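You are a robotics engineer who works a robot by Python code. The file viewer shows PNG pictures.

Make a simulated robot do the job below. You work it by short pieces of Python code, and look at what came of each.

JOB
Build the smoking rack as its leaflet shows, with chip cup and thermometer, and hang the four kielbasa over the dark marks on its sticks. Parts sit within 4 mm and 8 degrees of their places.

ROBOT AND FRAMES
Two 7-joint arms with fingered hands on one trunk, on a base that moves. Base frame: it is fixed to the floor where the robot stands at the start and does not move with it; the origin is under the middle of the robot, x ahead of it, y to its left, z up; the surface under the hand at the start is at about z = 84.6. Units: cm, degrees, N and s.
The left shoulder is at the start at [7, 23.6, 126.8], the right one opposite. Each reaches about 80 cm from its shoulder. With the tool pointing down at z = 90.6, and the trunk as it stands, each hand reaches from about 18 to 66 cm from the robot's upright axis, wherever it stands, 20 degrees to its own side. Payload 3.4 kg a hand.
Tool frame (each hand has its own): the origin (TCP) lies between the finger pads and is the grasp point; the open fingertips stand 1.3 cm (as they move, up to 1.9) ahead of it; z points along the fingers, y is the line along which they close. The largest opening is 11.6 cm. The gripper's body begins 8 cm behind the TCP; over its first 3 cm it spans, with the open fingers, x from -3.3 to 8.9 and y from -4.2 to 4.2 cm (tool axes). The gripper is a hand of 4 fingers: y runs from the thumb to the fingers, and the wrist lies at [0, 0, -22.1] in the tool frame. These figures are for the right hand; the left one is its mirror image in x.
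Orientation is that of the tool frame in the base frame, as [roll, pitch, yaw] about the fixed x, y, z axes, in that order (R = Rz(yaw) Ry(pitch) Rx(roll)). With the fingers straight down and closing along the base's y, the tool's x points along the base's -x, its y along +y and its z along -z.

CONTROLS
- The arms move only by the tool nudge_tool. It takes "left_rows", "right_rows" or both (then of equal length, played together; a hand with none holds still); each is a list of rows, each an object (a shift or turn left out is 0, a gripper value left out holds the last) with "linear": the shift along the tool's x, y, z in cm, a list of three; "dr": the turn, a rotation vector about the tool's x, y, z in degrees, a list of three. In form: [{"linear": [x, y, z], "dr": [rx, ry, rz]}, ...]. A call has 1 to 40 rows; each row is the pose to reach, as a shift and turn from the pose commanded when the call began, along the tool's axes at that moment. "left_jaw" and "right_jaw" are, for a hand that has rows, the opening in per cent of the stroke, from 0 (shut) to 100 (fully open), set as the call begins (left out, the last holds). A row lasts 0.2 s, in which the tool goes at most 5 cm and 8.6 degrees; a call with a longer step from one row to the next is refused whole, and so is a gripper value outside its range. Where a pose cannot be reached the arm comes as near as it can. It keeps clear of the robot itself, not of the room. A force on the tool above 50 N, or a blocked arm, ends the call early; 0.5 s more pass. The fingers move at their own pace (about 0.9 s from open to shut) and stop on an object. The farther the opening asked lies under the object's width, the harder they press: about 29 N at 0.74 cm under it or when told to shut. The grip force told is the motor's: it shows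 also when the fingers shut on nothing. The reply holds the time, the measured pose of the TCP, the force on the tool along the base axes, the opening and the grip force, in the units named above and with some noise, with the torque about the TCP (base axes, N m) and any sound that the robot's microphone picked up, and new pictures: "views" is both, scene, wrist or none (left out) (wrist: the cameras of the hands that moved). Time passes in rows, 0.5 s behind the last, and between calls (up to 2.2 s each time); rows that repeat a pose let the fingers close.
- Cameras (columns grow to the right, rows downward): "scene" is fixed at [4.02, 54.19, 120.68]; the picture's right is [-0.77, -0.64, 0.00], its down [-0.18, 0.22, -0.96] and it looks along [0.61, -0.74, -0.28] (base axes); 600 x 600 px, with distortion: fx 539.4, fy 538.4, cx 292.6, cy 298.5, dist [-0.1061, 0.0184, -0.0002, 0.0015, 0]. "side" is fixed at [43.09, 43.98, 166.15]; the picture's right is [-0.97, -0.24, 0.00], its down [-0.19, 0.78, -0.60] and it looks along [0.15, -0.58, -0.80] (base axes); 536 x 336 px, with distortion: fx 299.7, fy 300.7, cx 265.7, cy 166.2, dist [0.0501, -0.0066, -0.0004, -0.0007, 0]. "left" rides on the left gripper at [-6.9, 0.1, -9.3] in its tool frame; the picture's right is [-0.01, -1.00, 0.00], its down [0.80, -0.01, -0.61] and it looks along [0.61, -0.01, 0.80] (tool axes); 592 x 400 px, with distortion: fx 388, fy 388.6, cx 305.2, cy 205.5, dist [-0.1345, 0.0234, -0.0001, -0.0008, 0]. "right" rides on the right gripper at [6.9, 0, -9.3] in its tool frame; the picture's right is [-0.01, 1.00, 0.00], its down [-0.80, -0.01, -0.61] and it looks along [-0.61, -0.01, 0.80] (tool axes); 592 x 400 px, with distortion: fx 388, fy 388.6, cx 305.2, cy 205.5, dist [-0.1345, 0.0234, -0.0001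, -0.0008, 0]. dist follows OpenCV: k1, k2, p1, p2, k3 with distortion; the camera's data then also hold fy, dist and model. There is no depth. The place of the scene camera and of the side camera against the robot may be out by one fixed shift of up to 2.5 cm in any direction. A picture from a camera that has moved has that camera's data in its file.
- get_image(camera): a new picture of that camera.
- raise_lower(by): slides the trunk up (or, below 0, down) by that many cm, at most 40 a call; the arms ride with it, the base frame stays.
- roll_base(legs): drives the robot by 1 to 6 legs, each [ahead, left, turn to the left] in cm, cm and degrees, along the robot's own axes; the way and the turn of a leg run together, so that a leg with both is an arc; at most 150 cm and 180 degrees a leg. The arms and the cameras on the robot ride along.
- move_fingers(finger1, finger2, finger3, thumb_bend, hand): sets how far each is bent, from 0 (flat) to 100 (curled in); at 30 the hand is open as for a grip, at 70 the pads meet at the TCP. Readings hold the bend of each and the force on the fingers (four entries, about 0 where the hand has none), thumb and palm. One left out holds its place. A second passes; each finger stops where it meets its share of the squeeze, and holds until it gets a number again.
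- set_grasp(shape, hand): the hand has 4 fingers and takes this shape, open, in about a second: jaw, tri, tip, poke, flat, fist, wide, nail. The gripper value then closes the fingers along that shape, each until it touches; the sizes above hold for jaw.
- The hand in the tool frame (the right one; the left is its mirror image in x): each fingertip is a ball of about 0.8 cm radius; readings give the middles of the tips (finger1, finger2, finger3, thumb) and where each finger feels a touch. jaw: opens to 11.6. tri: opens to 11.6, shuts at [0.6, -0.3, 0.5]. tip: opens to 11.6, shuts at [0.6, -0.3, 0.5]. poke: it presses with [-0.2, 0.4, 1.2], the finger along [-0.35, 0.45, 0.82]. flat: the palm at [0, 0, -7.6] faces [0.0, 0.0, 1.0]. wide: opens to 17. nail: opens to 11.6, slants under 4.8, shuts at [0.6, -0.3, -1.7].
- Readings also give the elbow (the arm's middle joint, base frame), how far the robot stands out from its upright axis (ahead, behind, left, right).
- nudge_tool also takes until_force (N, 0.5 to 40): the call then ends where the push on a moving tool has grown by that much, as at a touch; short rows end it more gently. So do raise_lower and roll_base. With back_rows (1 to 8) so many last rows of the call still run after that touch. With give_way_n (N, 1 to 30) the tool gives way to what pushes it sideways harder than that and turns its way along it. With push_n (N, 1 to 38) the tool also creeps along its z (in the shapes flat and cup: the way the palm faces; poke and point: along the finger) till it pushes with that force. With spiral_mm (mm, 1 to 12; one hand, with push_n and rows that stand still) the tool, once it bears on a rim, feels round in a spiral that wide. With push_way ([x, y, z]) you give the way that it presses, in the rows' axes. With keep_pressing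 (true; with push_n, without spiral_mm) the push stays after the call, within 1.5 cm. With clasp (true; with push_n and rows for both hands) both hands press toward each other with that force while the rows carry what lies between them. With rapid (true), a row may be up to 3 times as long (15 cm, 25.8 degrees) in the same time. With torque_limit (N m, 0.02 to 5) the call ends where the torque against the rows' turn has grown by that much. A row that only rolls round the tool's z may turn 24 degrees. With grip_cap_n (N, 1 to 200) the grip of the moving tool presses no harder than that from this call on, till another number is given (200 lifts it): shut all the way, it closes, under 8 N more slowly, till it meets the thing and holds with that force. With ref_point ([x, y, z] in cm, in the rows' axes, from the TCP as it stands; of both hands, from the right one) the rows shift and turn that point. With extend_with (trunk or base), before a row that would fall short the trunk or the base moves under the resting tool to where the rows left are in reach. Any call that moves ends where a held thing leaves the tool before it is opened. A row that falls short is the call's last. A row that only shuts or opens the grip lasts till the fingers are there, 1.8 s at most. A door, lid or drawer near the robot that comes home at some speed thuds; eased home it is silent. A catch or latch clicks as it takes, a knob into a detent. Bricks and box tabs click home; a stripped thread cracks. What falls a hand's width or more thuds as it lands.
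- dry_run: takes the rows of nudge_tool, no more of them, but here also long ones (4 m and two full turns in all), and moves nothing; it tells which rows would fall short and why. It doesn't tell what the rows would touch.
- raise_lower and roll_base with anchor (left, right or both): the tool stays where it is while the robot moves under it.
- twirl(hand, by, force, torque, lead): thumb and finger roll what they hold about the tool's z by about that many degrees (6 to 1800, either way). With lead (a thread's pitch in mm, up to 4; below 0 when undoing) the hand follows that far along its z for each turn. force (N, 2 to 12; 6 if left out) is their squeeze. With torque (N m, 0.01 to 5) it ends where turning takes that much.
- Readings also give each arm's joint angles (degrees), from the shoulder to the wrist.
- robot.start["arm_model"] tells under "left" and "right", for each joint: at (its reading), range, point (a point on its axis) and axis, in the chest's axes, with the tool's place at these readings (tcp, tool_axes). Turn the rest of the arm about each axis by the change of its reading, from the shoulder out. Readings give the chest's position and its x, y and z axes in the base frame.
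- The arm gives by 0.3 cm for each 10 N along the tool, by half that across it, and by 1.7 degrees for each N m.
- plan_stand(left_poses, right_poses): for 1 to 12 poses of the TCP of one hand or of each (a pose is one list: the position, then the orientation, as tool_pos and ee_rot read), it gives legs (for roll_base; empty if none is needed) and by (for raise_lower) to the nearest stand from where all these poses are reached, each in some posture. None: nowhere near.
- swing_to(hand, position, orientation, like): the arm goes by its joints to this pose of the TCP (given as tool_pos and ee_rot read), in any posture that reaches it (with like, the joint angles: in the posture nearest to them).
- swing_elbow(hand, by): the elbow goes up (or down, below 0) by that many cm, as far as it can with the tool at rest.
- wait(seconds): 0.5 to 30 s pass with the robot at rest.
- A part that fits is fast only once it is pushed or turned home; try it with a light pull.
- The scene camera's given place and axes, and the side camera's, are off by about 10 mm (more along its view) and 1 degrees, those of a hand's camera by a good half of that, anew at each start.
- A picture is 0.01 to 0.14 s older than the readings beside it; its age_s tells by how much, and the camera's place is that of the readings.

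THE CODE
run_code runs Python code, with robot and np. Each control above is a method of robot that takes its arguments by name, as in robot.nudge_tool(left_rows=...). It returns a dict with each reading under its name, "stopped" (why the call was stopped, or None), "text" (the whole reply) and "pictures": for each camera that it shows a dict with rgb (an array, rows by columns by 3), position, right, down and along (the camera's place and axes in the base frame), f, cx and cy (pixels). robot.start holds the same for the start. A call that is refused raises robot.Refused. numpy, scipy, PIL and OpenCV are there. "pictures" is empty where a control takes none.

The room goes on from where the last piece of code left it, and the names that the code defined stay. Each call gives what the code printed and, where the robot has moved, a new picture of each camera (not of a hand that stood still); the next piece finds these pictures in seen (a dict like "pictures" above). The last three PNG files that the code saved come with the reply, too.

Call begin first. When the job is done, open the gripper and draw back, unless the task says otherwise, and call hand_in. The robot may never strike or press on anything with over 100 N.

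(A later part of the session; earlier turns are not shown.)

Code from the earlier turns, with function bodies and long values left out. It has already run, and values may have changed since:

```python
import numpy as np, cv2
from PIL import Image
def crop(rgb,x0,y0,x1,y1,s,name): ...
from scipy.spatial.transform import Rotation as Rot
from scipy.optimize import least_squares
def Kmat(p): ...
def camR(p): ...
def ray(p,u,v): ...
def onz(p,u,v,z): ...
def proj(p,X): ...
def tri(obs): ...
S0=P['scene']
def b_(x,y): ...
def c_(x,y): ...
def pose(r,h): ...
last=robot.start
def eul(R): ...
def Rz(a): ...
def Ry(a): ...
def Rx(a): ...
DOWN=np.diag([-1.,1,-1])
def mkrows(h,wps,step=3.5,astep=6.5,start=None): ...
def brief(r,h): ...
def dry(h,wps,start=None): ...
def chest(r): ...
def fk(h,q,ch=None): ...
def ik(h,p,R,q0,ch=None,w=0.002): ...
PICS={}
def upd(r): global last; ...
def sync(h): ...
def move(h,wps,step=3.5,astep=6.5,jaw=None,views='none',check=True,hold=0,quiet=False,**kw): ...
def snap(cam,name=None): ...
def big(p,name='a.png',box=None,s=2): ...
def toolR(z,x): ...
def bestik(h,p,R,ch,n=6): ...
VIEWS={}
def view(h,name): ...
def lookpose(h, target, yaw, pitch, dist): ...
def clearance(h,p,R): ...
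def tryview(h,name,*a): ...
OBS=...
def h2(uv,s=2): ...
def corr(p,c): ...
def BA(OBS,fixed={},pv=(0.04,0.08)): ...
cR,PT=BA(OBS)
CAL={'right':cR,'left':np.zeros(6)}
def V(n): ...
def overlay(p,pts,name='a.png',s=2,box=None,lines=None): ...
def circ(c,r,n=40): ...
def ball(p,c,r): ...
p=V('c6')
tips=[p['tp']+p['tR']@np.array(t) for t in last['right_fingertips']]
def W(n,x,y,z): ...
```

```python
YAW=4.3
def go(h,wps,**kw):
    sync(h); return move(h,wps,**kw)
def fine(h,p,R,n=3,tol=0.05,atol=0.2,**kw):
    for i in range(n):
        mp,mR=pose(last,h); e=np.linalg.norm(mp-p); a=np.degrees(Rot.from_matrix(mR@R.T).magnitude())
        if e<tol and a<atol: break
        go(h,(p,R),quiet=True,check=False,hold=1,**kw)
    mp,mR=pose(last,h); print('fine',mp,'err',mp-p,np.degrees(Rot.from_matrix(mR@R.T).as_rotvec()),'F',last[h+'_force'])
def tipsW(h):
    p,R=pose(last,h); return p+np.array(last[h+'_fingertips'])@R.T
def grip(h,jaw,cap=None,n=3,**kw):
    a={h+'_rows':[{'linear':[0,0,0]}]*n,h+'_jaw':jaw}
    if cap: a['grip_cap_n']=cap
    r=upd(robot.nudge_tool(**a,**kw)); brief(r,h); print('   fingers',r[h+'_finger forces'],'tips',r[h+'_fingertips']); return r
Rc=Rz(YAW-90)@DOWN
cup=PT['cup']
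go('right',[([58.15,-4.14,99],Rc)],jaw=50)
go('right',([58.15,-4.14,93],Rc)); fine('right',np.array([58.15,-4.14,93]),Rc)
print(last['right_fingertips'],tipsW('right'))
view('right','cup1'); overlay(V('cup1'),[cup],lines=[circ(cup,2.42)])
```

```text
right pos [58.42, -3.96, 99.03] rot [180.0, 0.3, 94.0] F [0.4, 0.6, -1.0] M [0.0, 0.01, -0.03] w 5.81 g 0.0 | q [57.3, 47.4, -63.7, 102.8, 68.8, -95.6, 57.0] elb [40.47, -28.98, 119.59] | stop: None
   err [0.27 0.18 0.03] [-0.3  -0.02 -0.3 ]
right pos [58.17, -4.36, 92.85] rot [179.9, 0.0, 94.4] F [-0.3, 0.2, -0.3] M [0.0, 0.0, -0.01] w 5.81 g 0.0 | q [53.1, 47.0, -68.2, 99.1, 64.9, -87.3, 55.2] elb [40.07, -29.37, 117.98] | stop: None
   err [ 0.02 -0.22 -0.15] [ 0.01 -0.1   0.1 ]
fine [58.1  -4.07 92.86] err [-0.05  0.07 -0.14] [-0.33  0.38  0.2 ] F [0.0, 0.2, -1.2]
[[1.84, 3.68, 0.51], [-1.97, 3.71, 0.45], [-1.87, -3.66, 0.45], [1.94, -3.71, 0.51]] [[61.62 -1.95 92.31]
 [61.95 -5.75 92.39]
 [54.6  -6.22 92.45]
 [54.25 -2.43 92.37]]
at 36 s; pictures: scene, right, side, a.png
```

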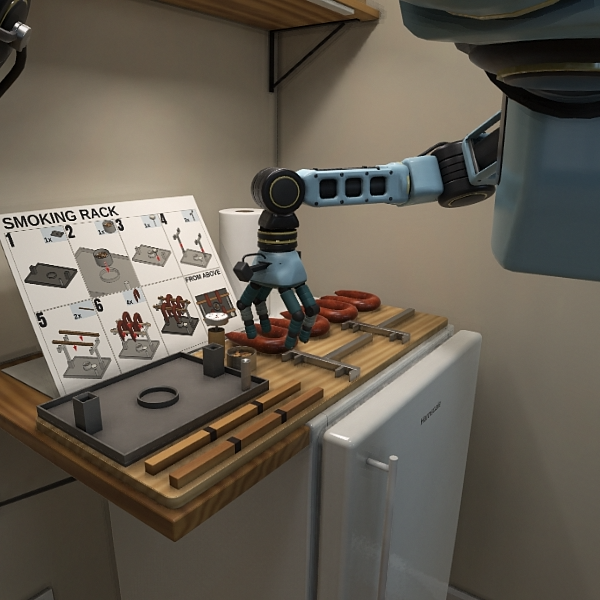

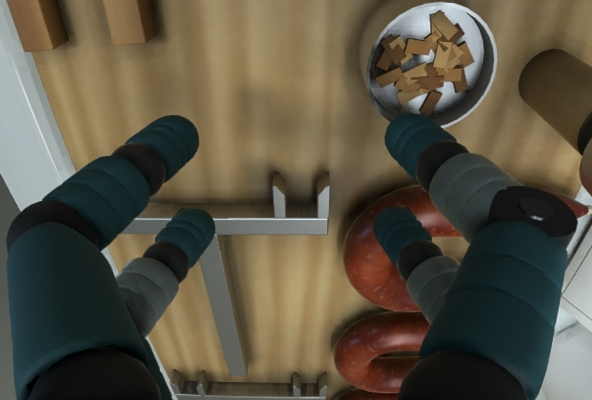

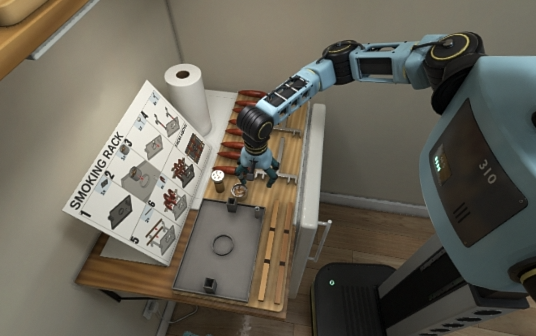

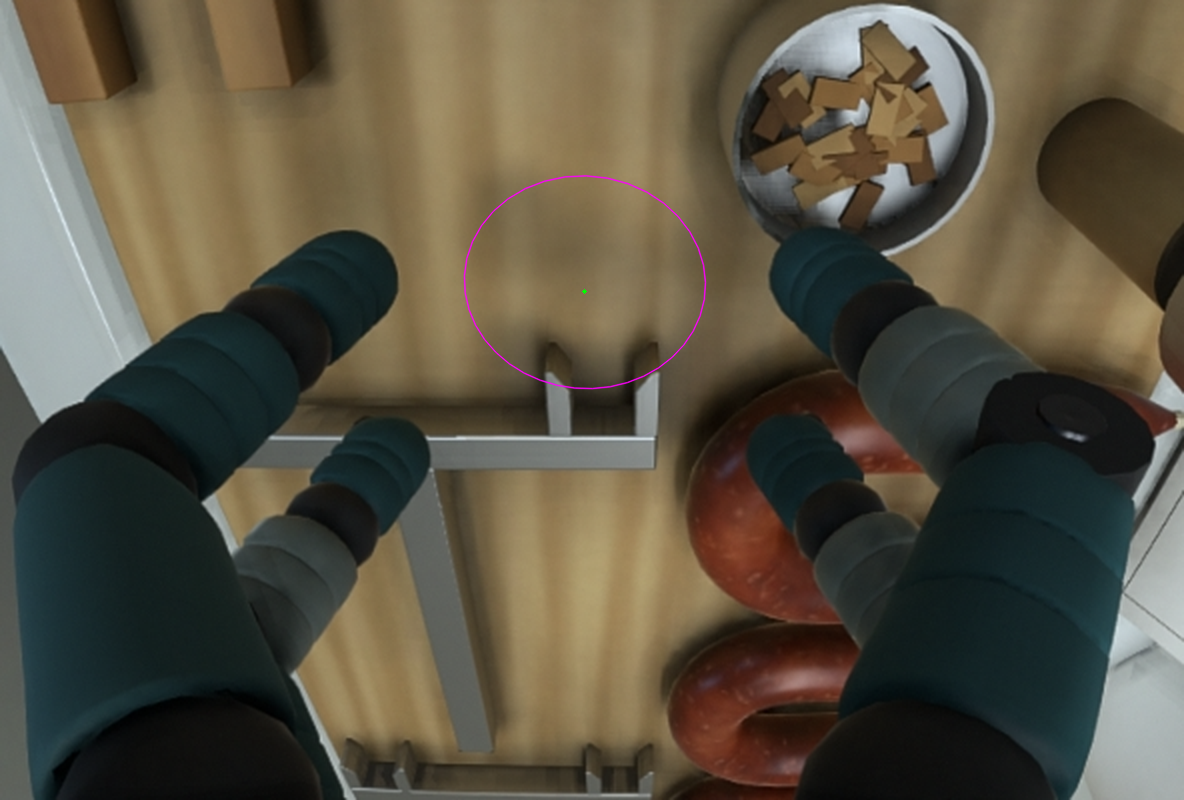

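```python
print(W('cup1',866,133,89.33))
c2_=W('cup1',866,133,89.33)
sync('right')
tryview('right','cup2',[63,0,87],-130,30,25)
p=V('cup2'); overlay(p,list(PT.values()),lines=[circ(c2_,2.42)])
a=snap('scene'); 
im=np.hstack([S0['rgb'][280:480,130:460],a['rgb'][280:480,130:460]]); Image.fromarray(im).resize((1320,400),Image.LANCZOS).save('b.png')
```

```text
[63.02 -0.49 89.33]
cup2 [ 64.19   1.41 100.3 ] (np.float64(13.7), 'leaflet')
right pos [64.28, 1.31, 100.49] rot [-179.5, -30.0, 49.4] F [0.2, -0.3, 0.2] M [0.03, 0.01, 0.0] w 5.81 g 0.0 | q [45.2, 51.0, -52.7, 106.9, 60.9, -67.2, 98.0] elb [38.02, -31.4, 116.92] | stop: None
   err [ 0.09 -0.1   0.19] [ 0.28  0.33 -0.35]
at 38 s; pictures: scene, right, side, a.png, b.png
```

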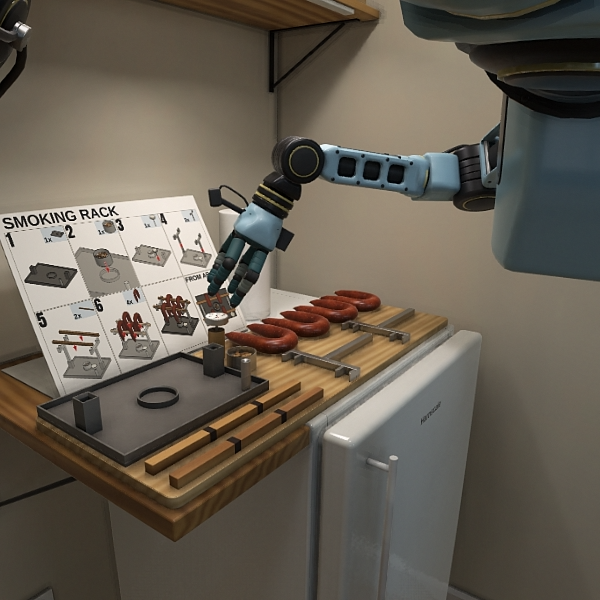

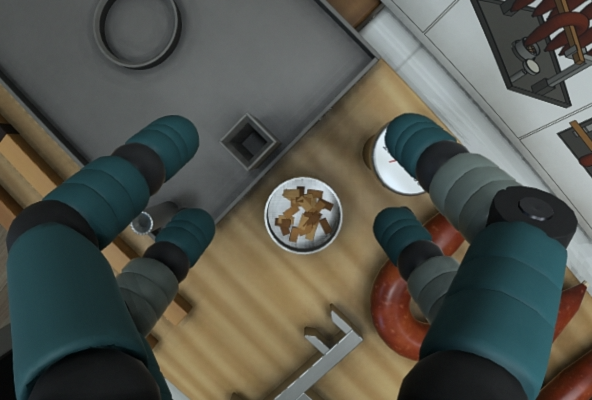

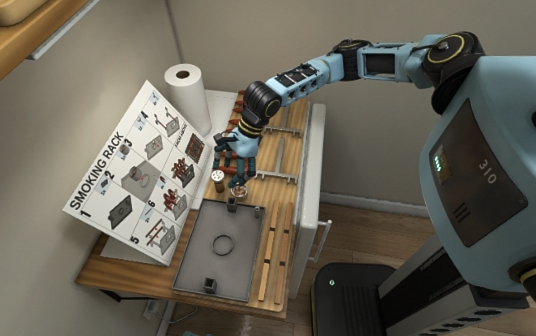

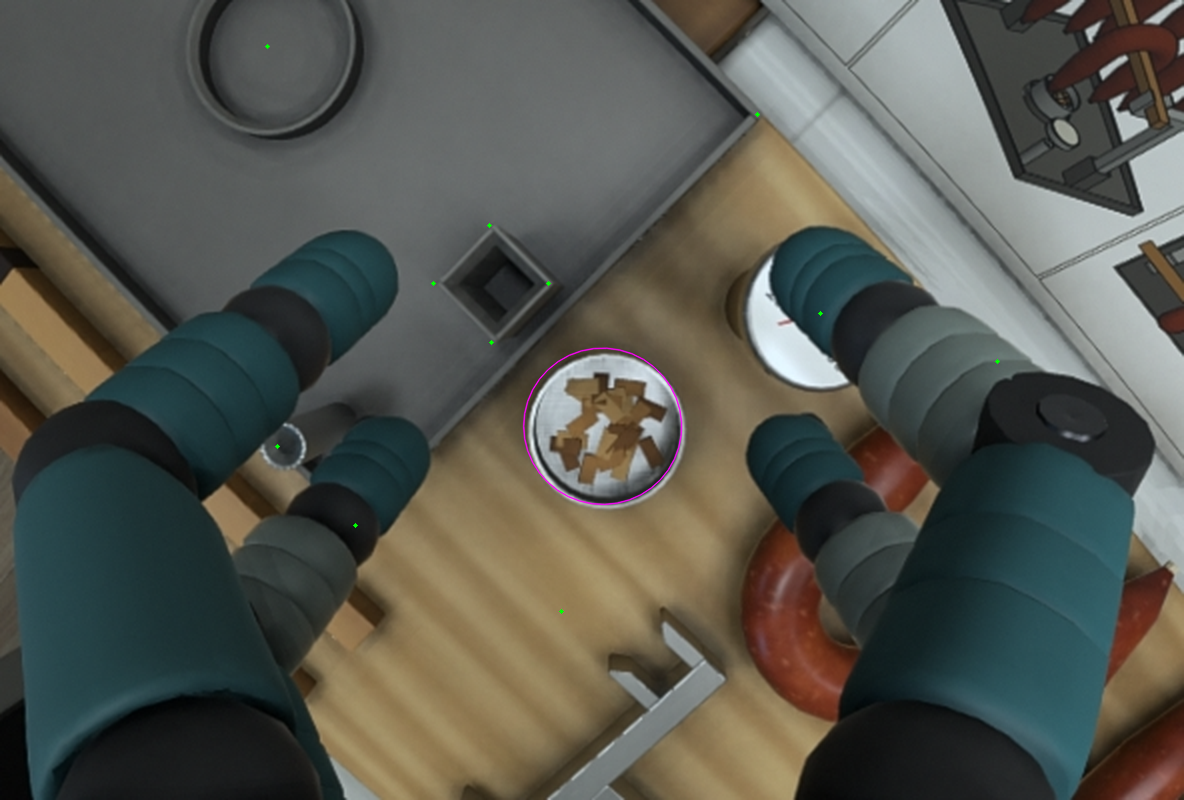

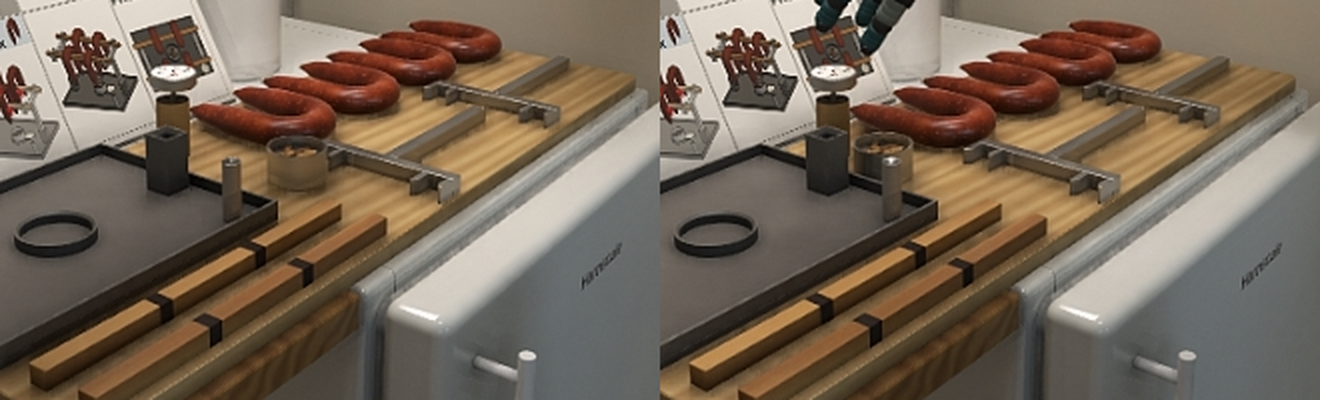

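```python
def intool(p,x,y,xp):
    o,d=ray(p,*h2((x,y))); o=p['tR'].T@(o-p['tp']); d=p['tR'].T@d; return o+d*(xp-o[0])/d[0]
p=V('cup1')
print('cap',intool(p,1070,415,2.9),'dist joint',intool(p,885,330,2.3),'left knuckle',intool(p,100,460,2.3),'tip',intool(p,825,280,1.9))
p=V('c6'); print('open cap',intool(p,1085,420,2.9),'dist joint',intool(p,1005,310,2.3))
go('right',([60,-8,104],Rz(YAW-90)@DOWN))
r=upd(robot.set_grasp(shape='tip',hand='right')); print(r['right_fingertips'],r['right_bend'])
grip('right',55)
view('right','t1'); big(snap('scene'),'a.png',(200,170,400,370),4)
```

```text
cap [ 2.9   5.26 -4.35] dist joint [ 2.3   4.16 -1.78] left knuckle [ 2.3  -4.96 -4.26] tip [1.9  3.9  0.31]
open cap [ 2.9   5.4  -4.22] dist joint [ 2.3   6.07 -1.  ]
right pos [59.97, -8.03, 103.82] rot [179.6, 0.1, 94.7] F [0.6, -0.4, -0.1] M [-0.04, 0.0, -0.01] w 5.81 g 0.0 | q [60.9, 53.3, -59.6, 103.4, 74.5, -99.4, 51.3] elb [40.64, -31.79, 121.94] | stop: None
   err [-0.03 -0.03 -0.18] [-0.07 -0.41  0.4 ]
[[1.94, 6.54, 0.48], [-1.85, 6.48, 0.51], [-1.88, -6.52, 0.52], [1.9, -6.58, 0.48]] [31.0, 31.0, 31.0, 30.0]
right pos [59.98, -8.05, 103.81] rot [179.6, 0.1, 94.6] F [-0.5, 1.1, 0.3] M [-0.02, -0.01, 0.0] w 6.27 g 0.2 | q [60.9, 53.3, -59.6, 103.3, 74.5, -99.4, 51.4] elb [40.64, -31.79, 121.94] | stop: None
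   fingers [0.0, 0.0, 0.0, 0.0, 0.0, 0.0] tips [[1.89, 3.85, 0.45], [-1.83, 3.87, 0.43], [-1.93, -3.93, 0.49], [1.89, -3.98, 0.51]]
at 44 s; pictures: scene, right, side, a.png
```

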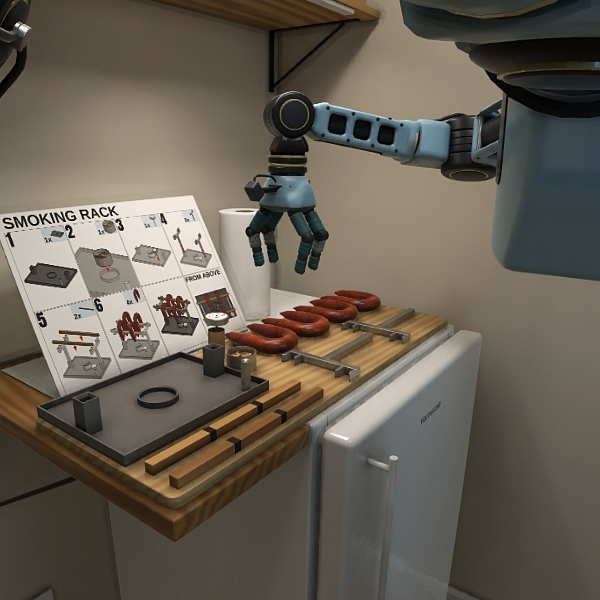

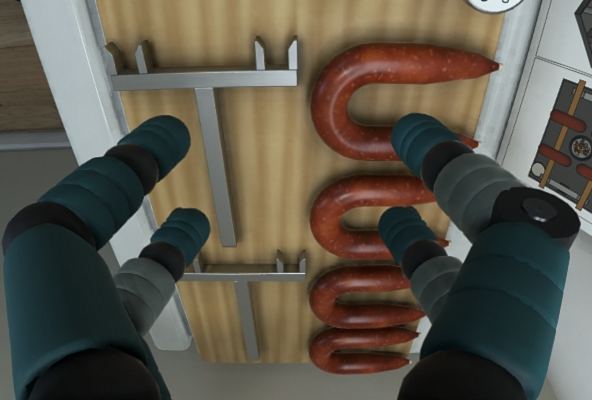

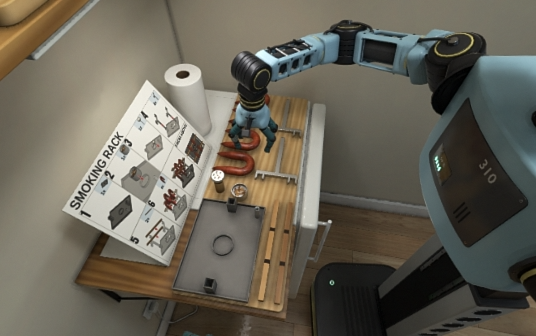

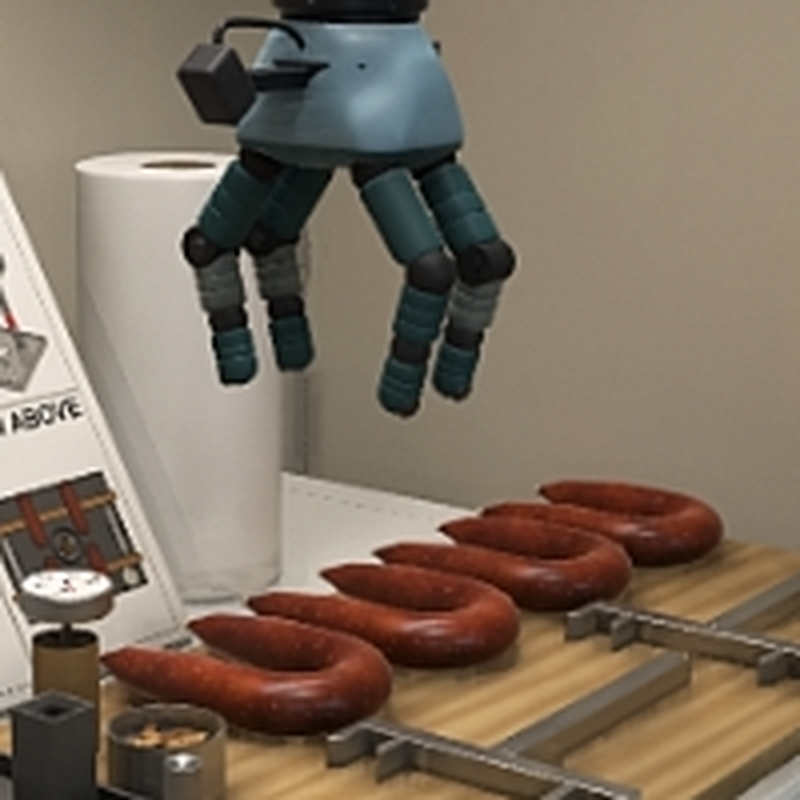

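```python
r=upd(robot.set_grasp(shape='jaw',hand='right'))
A=Rz(YAW); SOCKR=np.array([63.545,4.71,91.64]); SOCKL=np.array([61.86,27.11,91.64]); RING=PT['ring']; TUBE=PT['tube']; HUB=PT['hub']
def fingerpts(p,R,w):
    out=[]
    for a in(-1.9,1.9):
        for s in(-1,1):
            T=np.array([a,s*(w/2+0.8),0.5]);K=np.array([a,s*5.0,-4.3]);B=np.array([a,s*2.7,-8])
            for t in np.linspace(0,1,9): out.append((p+R@(T+(K-T)*t),0.82+0.22*t))
            for t in np.linspace(0,1,6): out.append((p+R@(K+(B-K)*t),1.05))
    return out
def dbox(X,c,half,R=None):
    q=np.abs((A if R is None else R).T@(X-np.array(c)))-np.array(half); return np.linalg.norm(np.maximum(q,0))+min(q.max(),0)
def dcyl(X,c,r,z0,z1):
    q=np.array([np.hypot(X[0]-c[0],X[1]-c[1])-r,max(z0-X[2],X[2]-z1)]); return np.linalg.norm(np.maximum(q,0))+min(q.max(),0)
OB={'sockR':lambda X:dbox(X,SOCKR-[0,0,2.5],[1.12,1.12,2.5]),'dial':lambda X:dcyl(X,HUB,1.98,92.5,93.9),'holder':lambda X:dcyl(X,HUB,1.3,86,91.7),
'tray':lambda X:dbox(X,[62.7,15.85,87.2],[9.4,12.9,0.78]),'tube':lambda X:dcyl(X,TUBE,0.72,86,91.65),'board':lambda X:X[2]-86.4}
def clr(p,R,w,OB=OB):
    F=fingerpts(np.array(p,float),R,w); return {k:round(float(min(f(X)-r for X,r in F)),2) for k,f in OB.items()}
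cupn=(W('cup2',606,431,89.33)-(W('cup2',497,284,91.64)-SOCKR)*[1,1,0]+W('cup1',866,133,89.33))/2; print(cupn)
for yaw in(-124,-128,-132):
    for pit in(0,10,15):
        R=Rz(yaw)@Ry(pit)@DOWN; p=np.array([cupn[0],cupn[1],88.5])-R@np.array([1.9,0,0.5]); print(yaw,pit,p,clr(p,R,6.0))
```

```text
[62.95 -0.51 89.33]
-124 0 [61.89 -2.09 89.  ] {'sockR': 2.49, 'dial': 0.01, 'holder': 0.9, 'tray': 0.38, 'tube': 2.8, 'board': 1.28}
-124 10 [61.86 -2.13 88.66] {'sockR': 2.49, 'dial': 0.79, 'holder': 1.4, 'tray': 0.38, 'tube': 2.98, 'board': 0.62}
-124 15 [61.86 -2.14 88.49] {'sockR': 2.49, 'dial': 1.12, 'holder': 1.44, 'tray': 0.38, 'tube': 3.1, 'board': 0.3}
-128 0 [61.78 -2.01 89.  ] {'sockR': 2.24, 'dial': 0.35, 'holder': 1.2, 'tray': 0.2, 'tube': 2.76, 'board': 1.28}
-128 10 [61.75 -2.05 88.66] {'sockR': 2.24, 'dial': 1.13, 'holder': 1.67, 'tray': 0.2, 'tube': 2.84, 'board': 0.62}
-128 15 [61.75 -2.06 88.49] {'sockR': 2.24, 'dial': 1.45, 'holder': 1.67, 'tray': 0.2, 'tube': 2.91, 'board': 0.3}
-132 0 [61.68 -1.92 89.  ] {'sockR': 1.98, 'dial': 0.7, 'holder': 1.52, 'tray': 0.04, 'tube': 2.76, 'board': 1.28}
-132 10 [61.64 -1.97 88.66] {'sockR': 1.98, 'dial': 1.46, 'holder': 1.91, 'tray': 0.04, 'tube': 2.74, 'board': 0.62}
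-132 15 [61.64 -1.97 88.49] {'sockR': 1.98, 'dial': 1.77, 'holder': 1.91, 'tray': 0.04, 'tube': 2.76, 'board': 0.3}
at 44 s; pictures: scene, right, side
```

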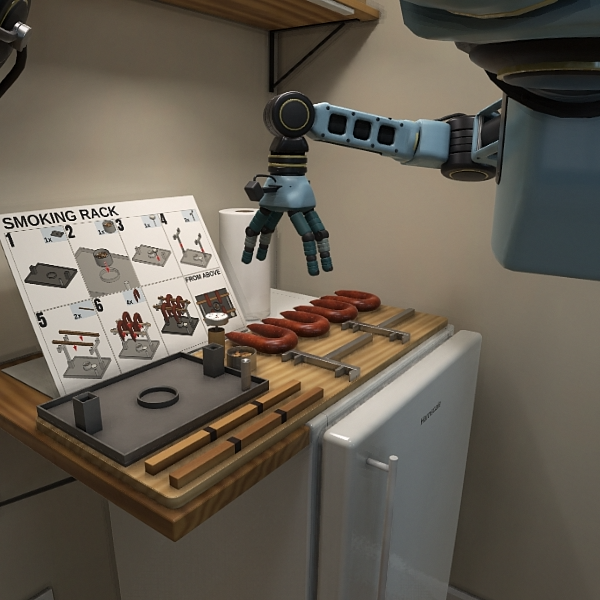

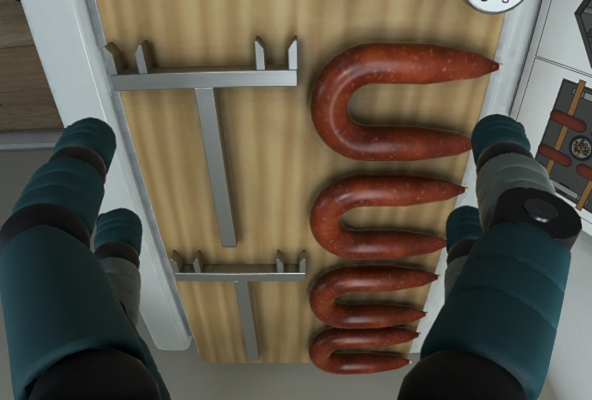

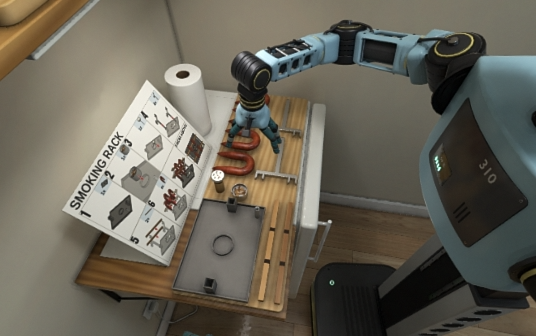

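```python
view('right','t2')
Rg=Rz(-124)@Ry(10)@DOWN; pg=np.array([cupn[0],cupn[1],88.5])-Rg@np.array([1.9,0,0.5])
go('right',[(pg+[0,0,10],Rg)],jaw=52)
go('right',[(pg+[0,0,3],Rg)],step=2); fine('right',pg+[0,0,3],Rg,n=2)
view('right','cup3'); overlay(V('cup3'),list(PT.values()),lines=[circ(cupn,2.42)])
```

```text
right pos [61.95, -2.12, 98.54] rot [-179.8, -10.0, 55.6] F [0.7, 0.8, 0.9] M [-0.01, 0.0, 0.02] w 5.95 g 0.1 | q [53.7, 47.0, -59.1, 99.5, 66.9, -86.0, 90.5] elb [40.28, -29.15, 118.49] | stop: None
   err [ 0.09  0.01 -0.12] [ 0.11  0.16 -0.37]
right pos [61.89, -2.08, 92.01] rot [-179.7, -10.1, 55.7] F [0.1, 0.0, -0.5] M [-0.05, -0.03, -0.02] w 5.96 g 0.1 | q [48.1, 44.8, -61.7, 94.0, 62.0, -78.3, 88.1] elb [39.65, -28.35, 116.02] | stop: None
   err [0.03 0.05 0.35] [ 0.25  0.19 -0.25]
fine [61.91 -2.08 91.48] err [ 0.05  0.05 -0.18] [-0.28 -0.05 -0.13] F [-0.2, -0.4, -1.4]
at 49 s; pictures: scene, right, side, a.png
```

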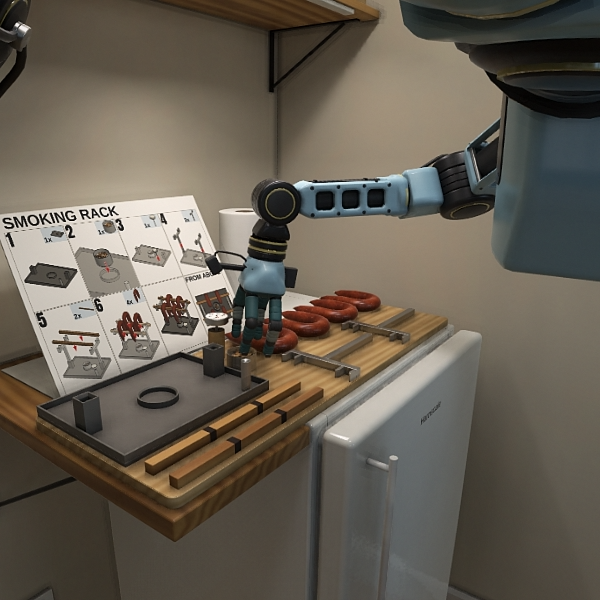

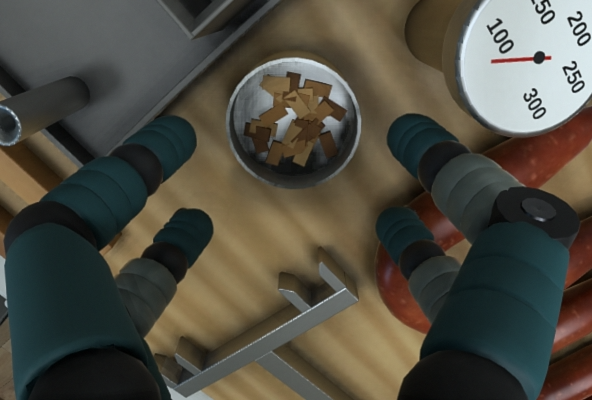

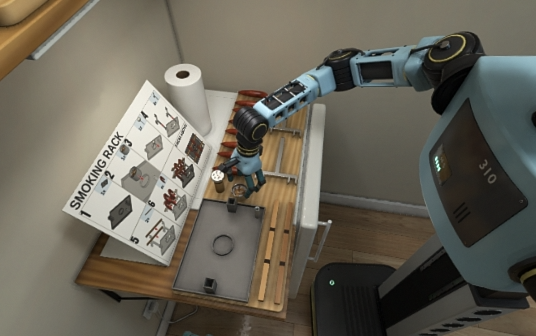

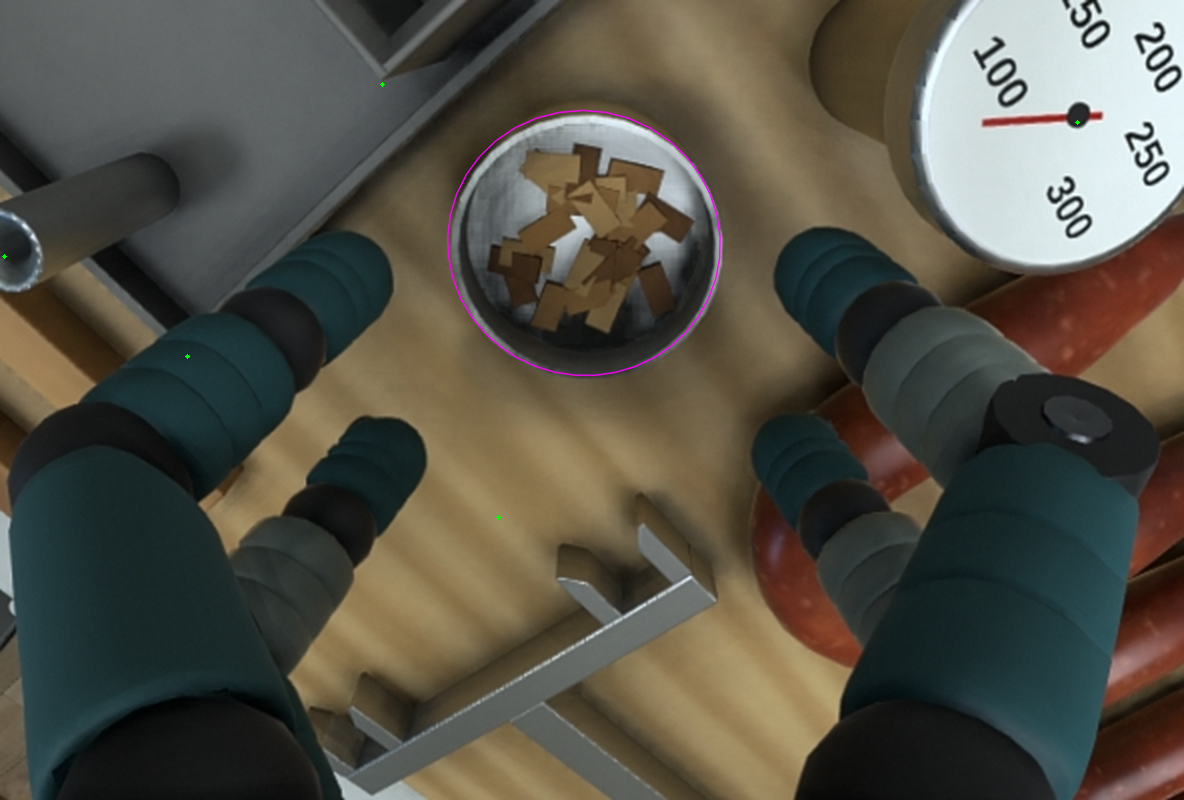

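```python
r=go('right',[(pg+[0,0,0.05],Rg)],step=0.8,until_force=4)
assert not r['stopped']
view('right','cup4'); overlay(V('cup4'),[],'b.png',lines=[circ(cupn,2.42)])
grip('right',30,cap=8,n=5)
view('right','cup5'); overlay(V('cup5'),[],lines=[circ(cupn,2.42)])
```

```text
right pos [61.64, -2.27, 88.76] rot [179.7, -10.3, 55.9] F [-0.3, -0.5, -0.2] M [0.02, 0.02, -0.01] w 5.96 g 0.0 | q [45.3, 43.5, -63.0, 91.3, 59.1, -74.2, 87.5] elb [39.09, -28.2, 115.11] | stop: None
   err [-0.22 -0.14  0.05] [ 0.08 -0.41 -0.15]
right pos [61.65, -2.28, 88.76] rot [179.7, -10.3, 55.9] F [-0.2, 0.3, -0.1] M [0.02, 0.04, 0.01] w 3.81 g 8.5 | q [45.3, 43.5, -62.9, 91.3, 59.1, -74.2, 87.5] elb [39.09, -28.2, 115.11] | stop: None
   fingers [8.3, 0.0, 0.0, 0.0, 8.3, 0.1] tips [[1.86, 3.05, 0.58], [-1.87, 1.66, 0.24], [-1.86, -1.45, 0.06], [1.99, -2.94, 0.38]]
at 52 s; pictures: scene, right, side, b.png, a.png
```

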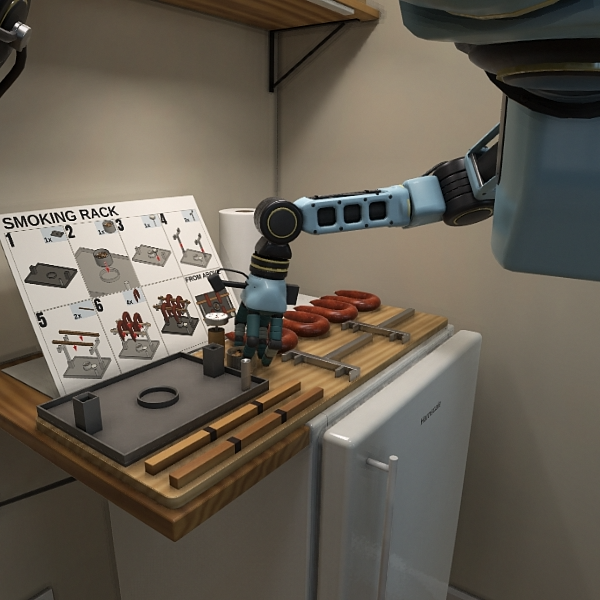

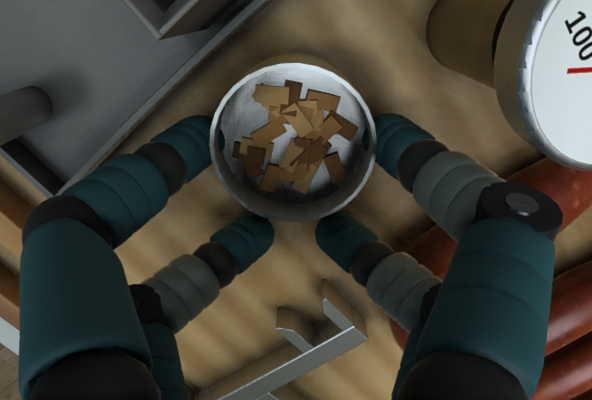

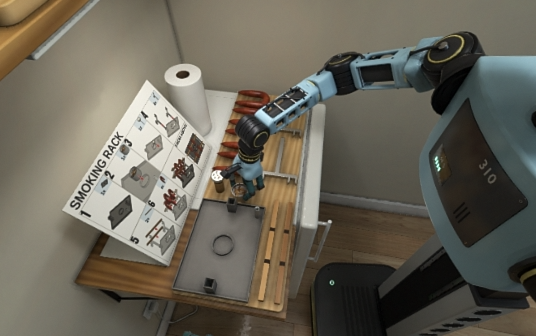

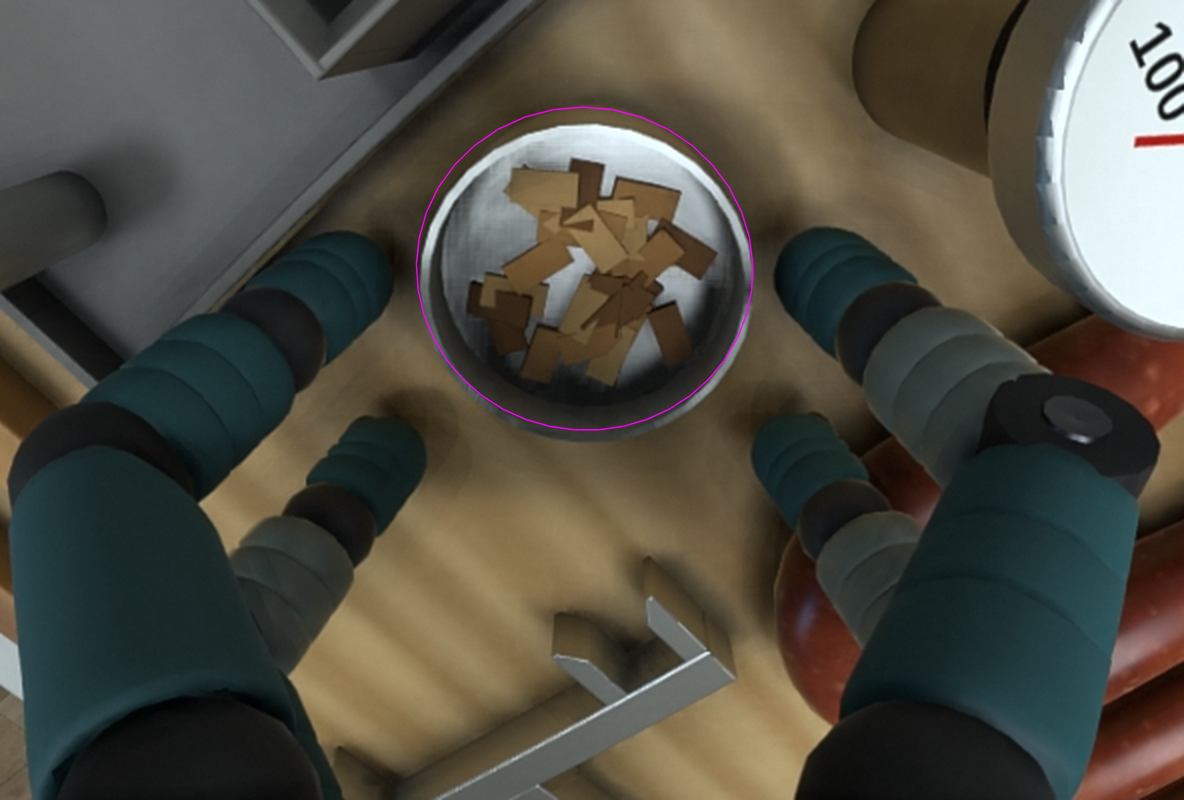

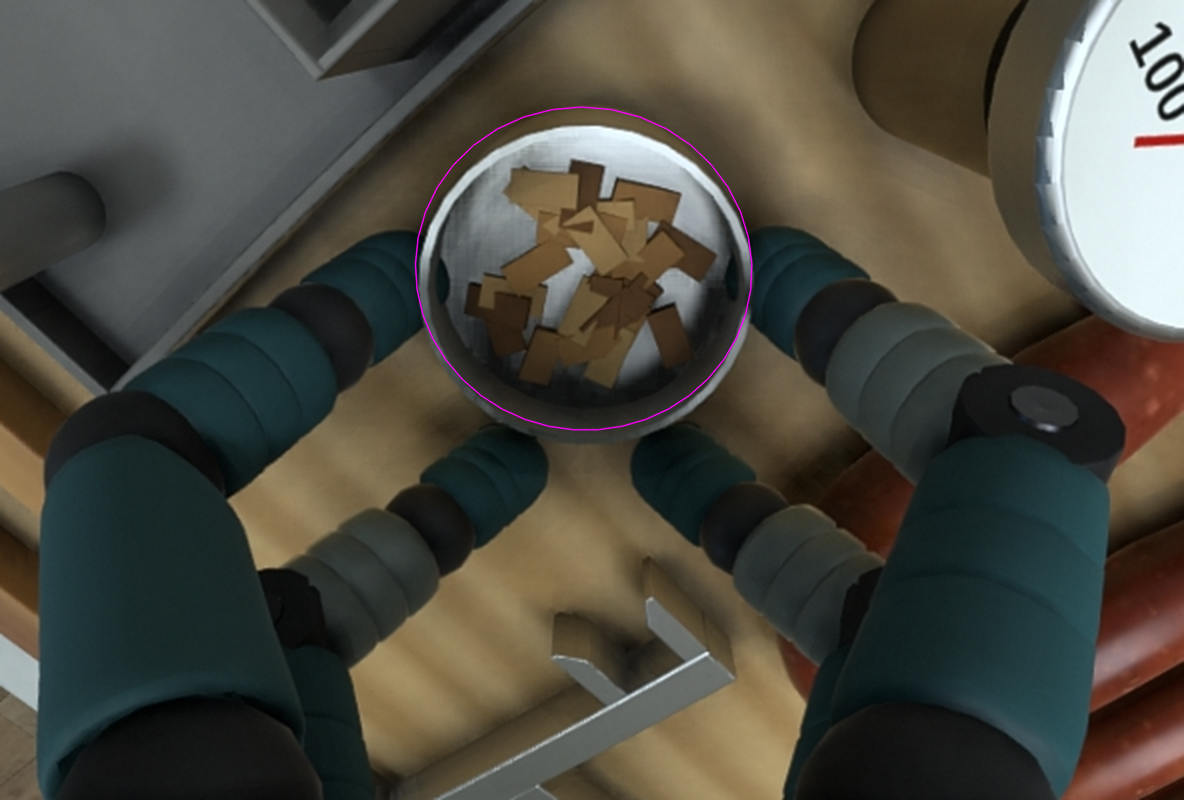

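```python
p0,R0g=pose(last,'right')
cupT=R0g.T@(W('cup5',586,285,89.33)-p0); print(cupT)
go('right',(p0+[-0.5,-0.5,7.5],R0g),step=1.5)
view('right','cup6')
tgt=np.array([RING[0],RING[1],89.33+0.65])-R0g@cupT
go('right',[(tgt+[0,0,7],R0g),(tgt+[0,0,2.2],R0g)],step=2); fine('right',tgt+[0,0,2.2],R0g,n=1)
view('right','cup7'); p=V('cup7'); overlay(p,[RING],lines=[circ(RING,2.87),circ(p['tp']+p['tR']@cupT,2.4)])
```

```text
[ 2.22  0.13 -0.18]
right pos [61.25, -2.63, 95.89] rot [179.7, -10.3, 55.9] F [0.4, 0.2, 0.5] M [0.01, -0.02, 0.02] w 3.81 g 7.7 | q [50.6, 48.2, -60.3, 100.2, 64.5, -82.4, 90.5] elb [39.72, -29.71, 117.49] | stop: None
   err [ 0.1   0.15 -0.37] [0. 0. 0.]
right pos [61.2, 14.21, 91.98] rot [179.7, -10.0, 56.0] F [-0.8, 0.1, -0.6] M [-0.01, 0.0, 0.0] w 3.78 g 8.0 | q [55.4, 16.6, -67.9, 75.8, 53.7, -81.2, 98.2] elb [43.34, -15.18, 114.84] | stop: None
   err [-0.19 -0.    0.37] [-0.25  0.17  0.1 ]
fine [61.37 14.37 91.65] err [-0.02  0.16  0.04] [0.41 0.08 0.05] F [0.0, -0.1, 0.1]
at 57 s; pictures: scene, right, side, a.png
```

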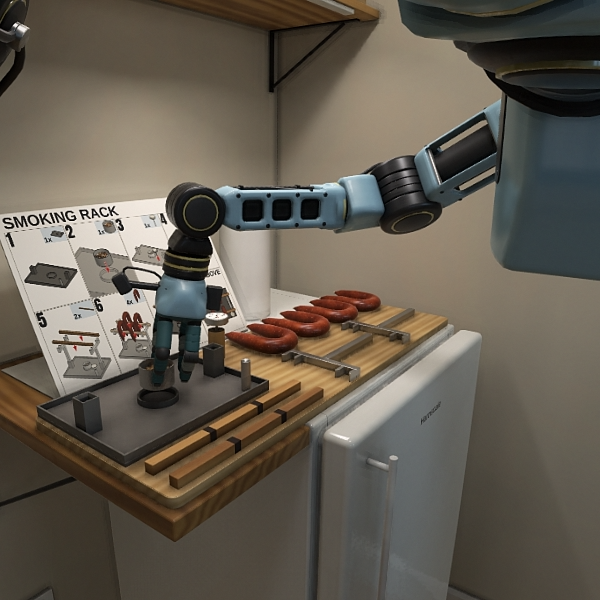

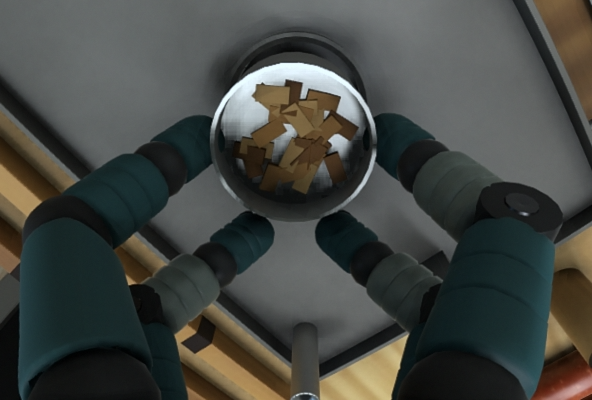

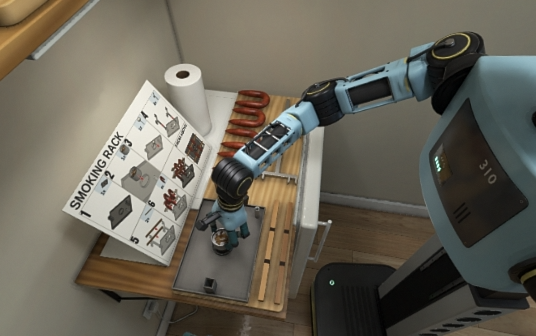

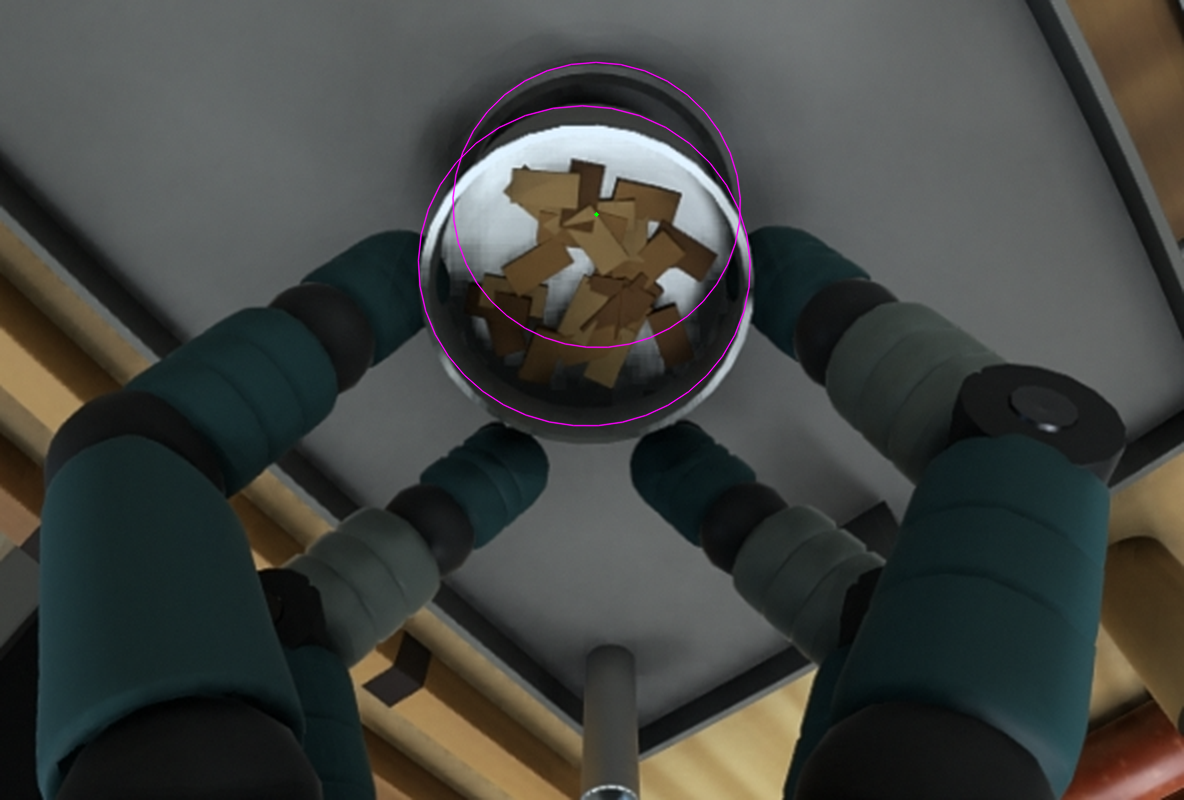

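```python
from scipy.ndimage import map_coordinates, gaussian_filter
def fitcirc(p,c0,r0,angs=(0,360),sign=-1,win=0.35,fixr=False,n=72,chan=None):
    g=p['rgb'].astype(float).mean(2) if chan is None else chan; g=gaussian_filter(g,0.6); c=np.array(c0,float); r=r0
    for it in range(3):
        P_=[]
        for a in np.radians(np.linspace(*angs,n)):
            rr=r+np.linspace(-win,win,41); X=c+np.outer(rr,[np.cos(a),np.sin(a),0]); uv=proj(p,X)
            v=map_coordinates(g,[uv[:,1],uv[:,0]],order=1,mode='nearest'); d=np.gradient(v); d=np.abs(d) if sign==0 else d*sign
            P_.append(X[np.argmax(d)])
        P_=np.array(P_)
        s=least_squares(lambda x:np.hypot(P_[:,0]-x[0],P_[:,1]-x[1])-(r0 if fixr else x[2]),[c[0],c[1],r],loss='cauchy',f_scale=0.03)
        c[:2]=s.x[:2]; r=r0 if fixr else s.x[2]; win*=0.7
    return c,r,np.median(np.abs(s.fun))
p=V('cup7')
cc=p['tp']+p['tR']@(cupT-[0.27,0,0]); c,r_,e=fitcirc(p,cc,2.38); print(c,r_,e)
for n in('c5','c4','c2'): print(n,fitcirc(V(n),RING,2.87,sign=0,win=0.15),fitcirc(V(n),RING,2.55,sign=0,win=0.15))
c2,r2,e=fitcirc(p,RING,2.87,angs=(5,105),sign=-1,win=0.2,fixr=True); print(c2,e)
overlay(p,[],s=4,box=(190,10,400,230),lines=[circ(c,r_),circ(c2,2.87),circ(c-[0,0,2.9],r_)])
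big(snap('scene'),'b.png',(110,330,210,420),9)
```

```text
[62.53 15.8  92.18] 2.458341258108921 0.008760615593003118
c5 (array([62.73, 15.95, 87.59]), np.float64(2.7712251426869416), np.float64(0.013269412960809523)) (array([62.54, 15.88, 87.59]), np.float64(2.6029420849392326), np.float64(0.03628721702392301))
c4 (array([62.75, 15.88, 87.59]), np.float64(2.8491350933165513), np.float64(0.026402460041971665)) (array([62.7 , 15.72, 87.59]), np.float64(2.658354451564599), np.float64(0.025662564057149062))
c2 (array([62.88, 15.87, 87.59]), np.float64(2.8497760179344276), np.float64(0.024530355941398962)) (array([62.7 , 15.86, 87.59]), np.float64(2.6738460331290006), np.float64(0.033043802119319565))
[62.63 15.93 87.59] 0.00875186440405784
at 57 s; pictures: a.png, b.png
```

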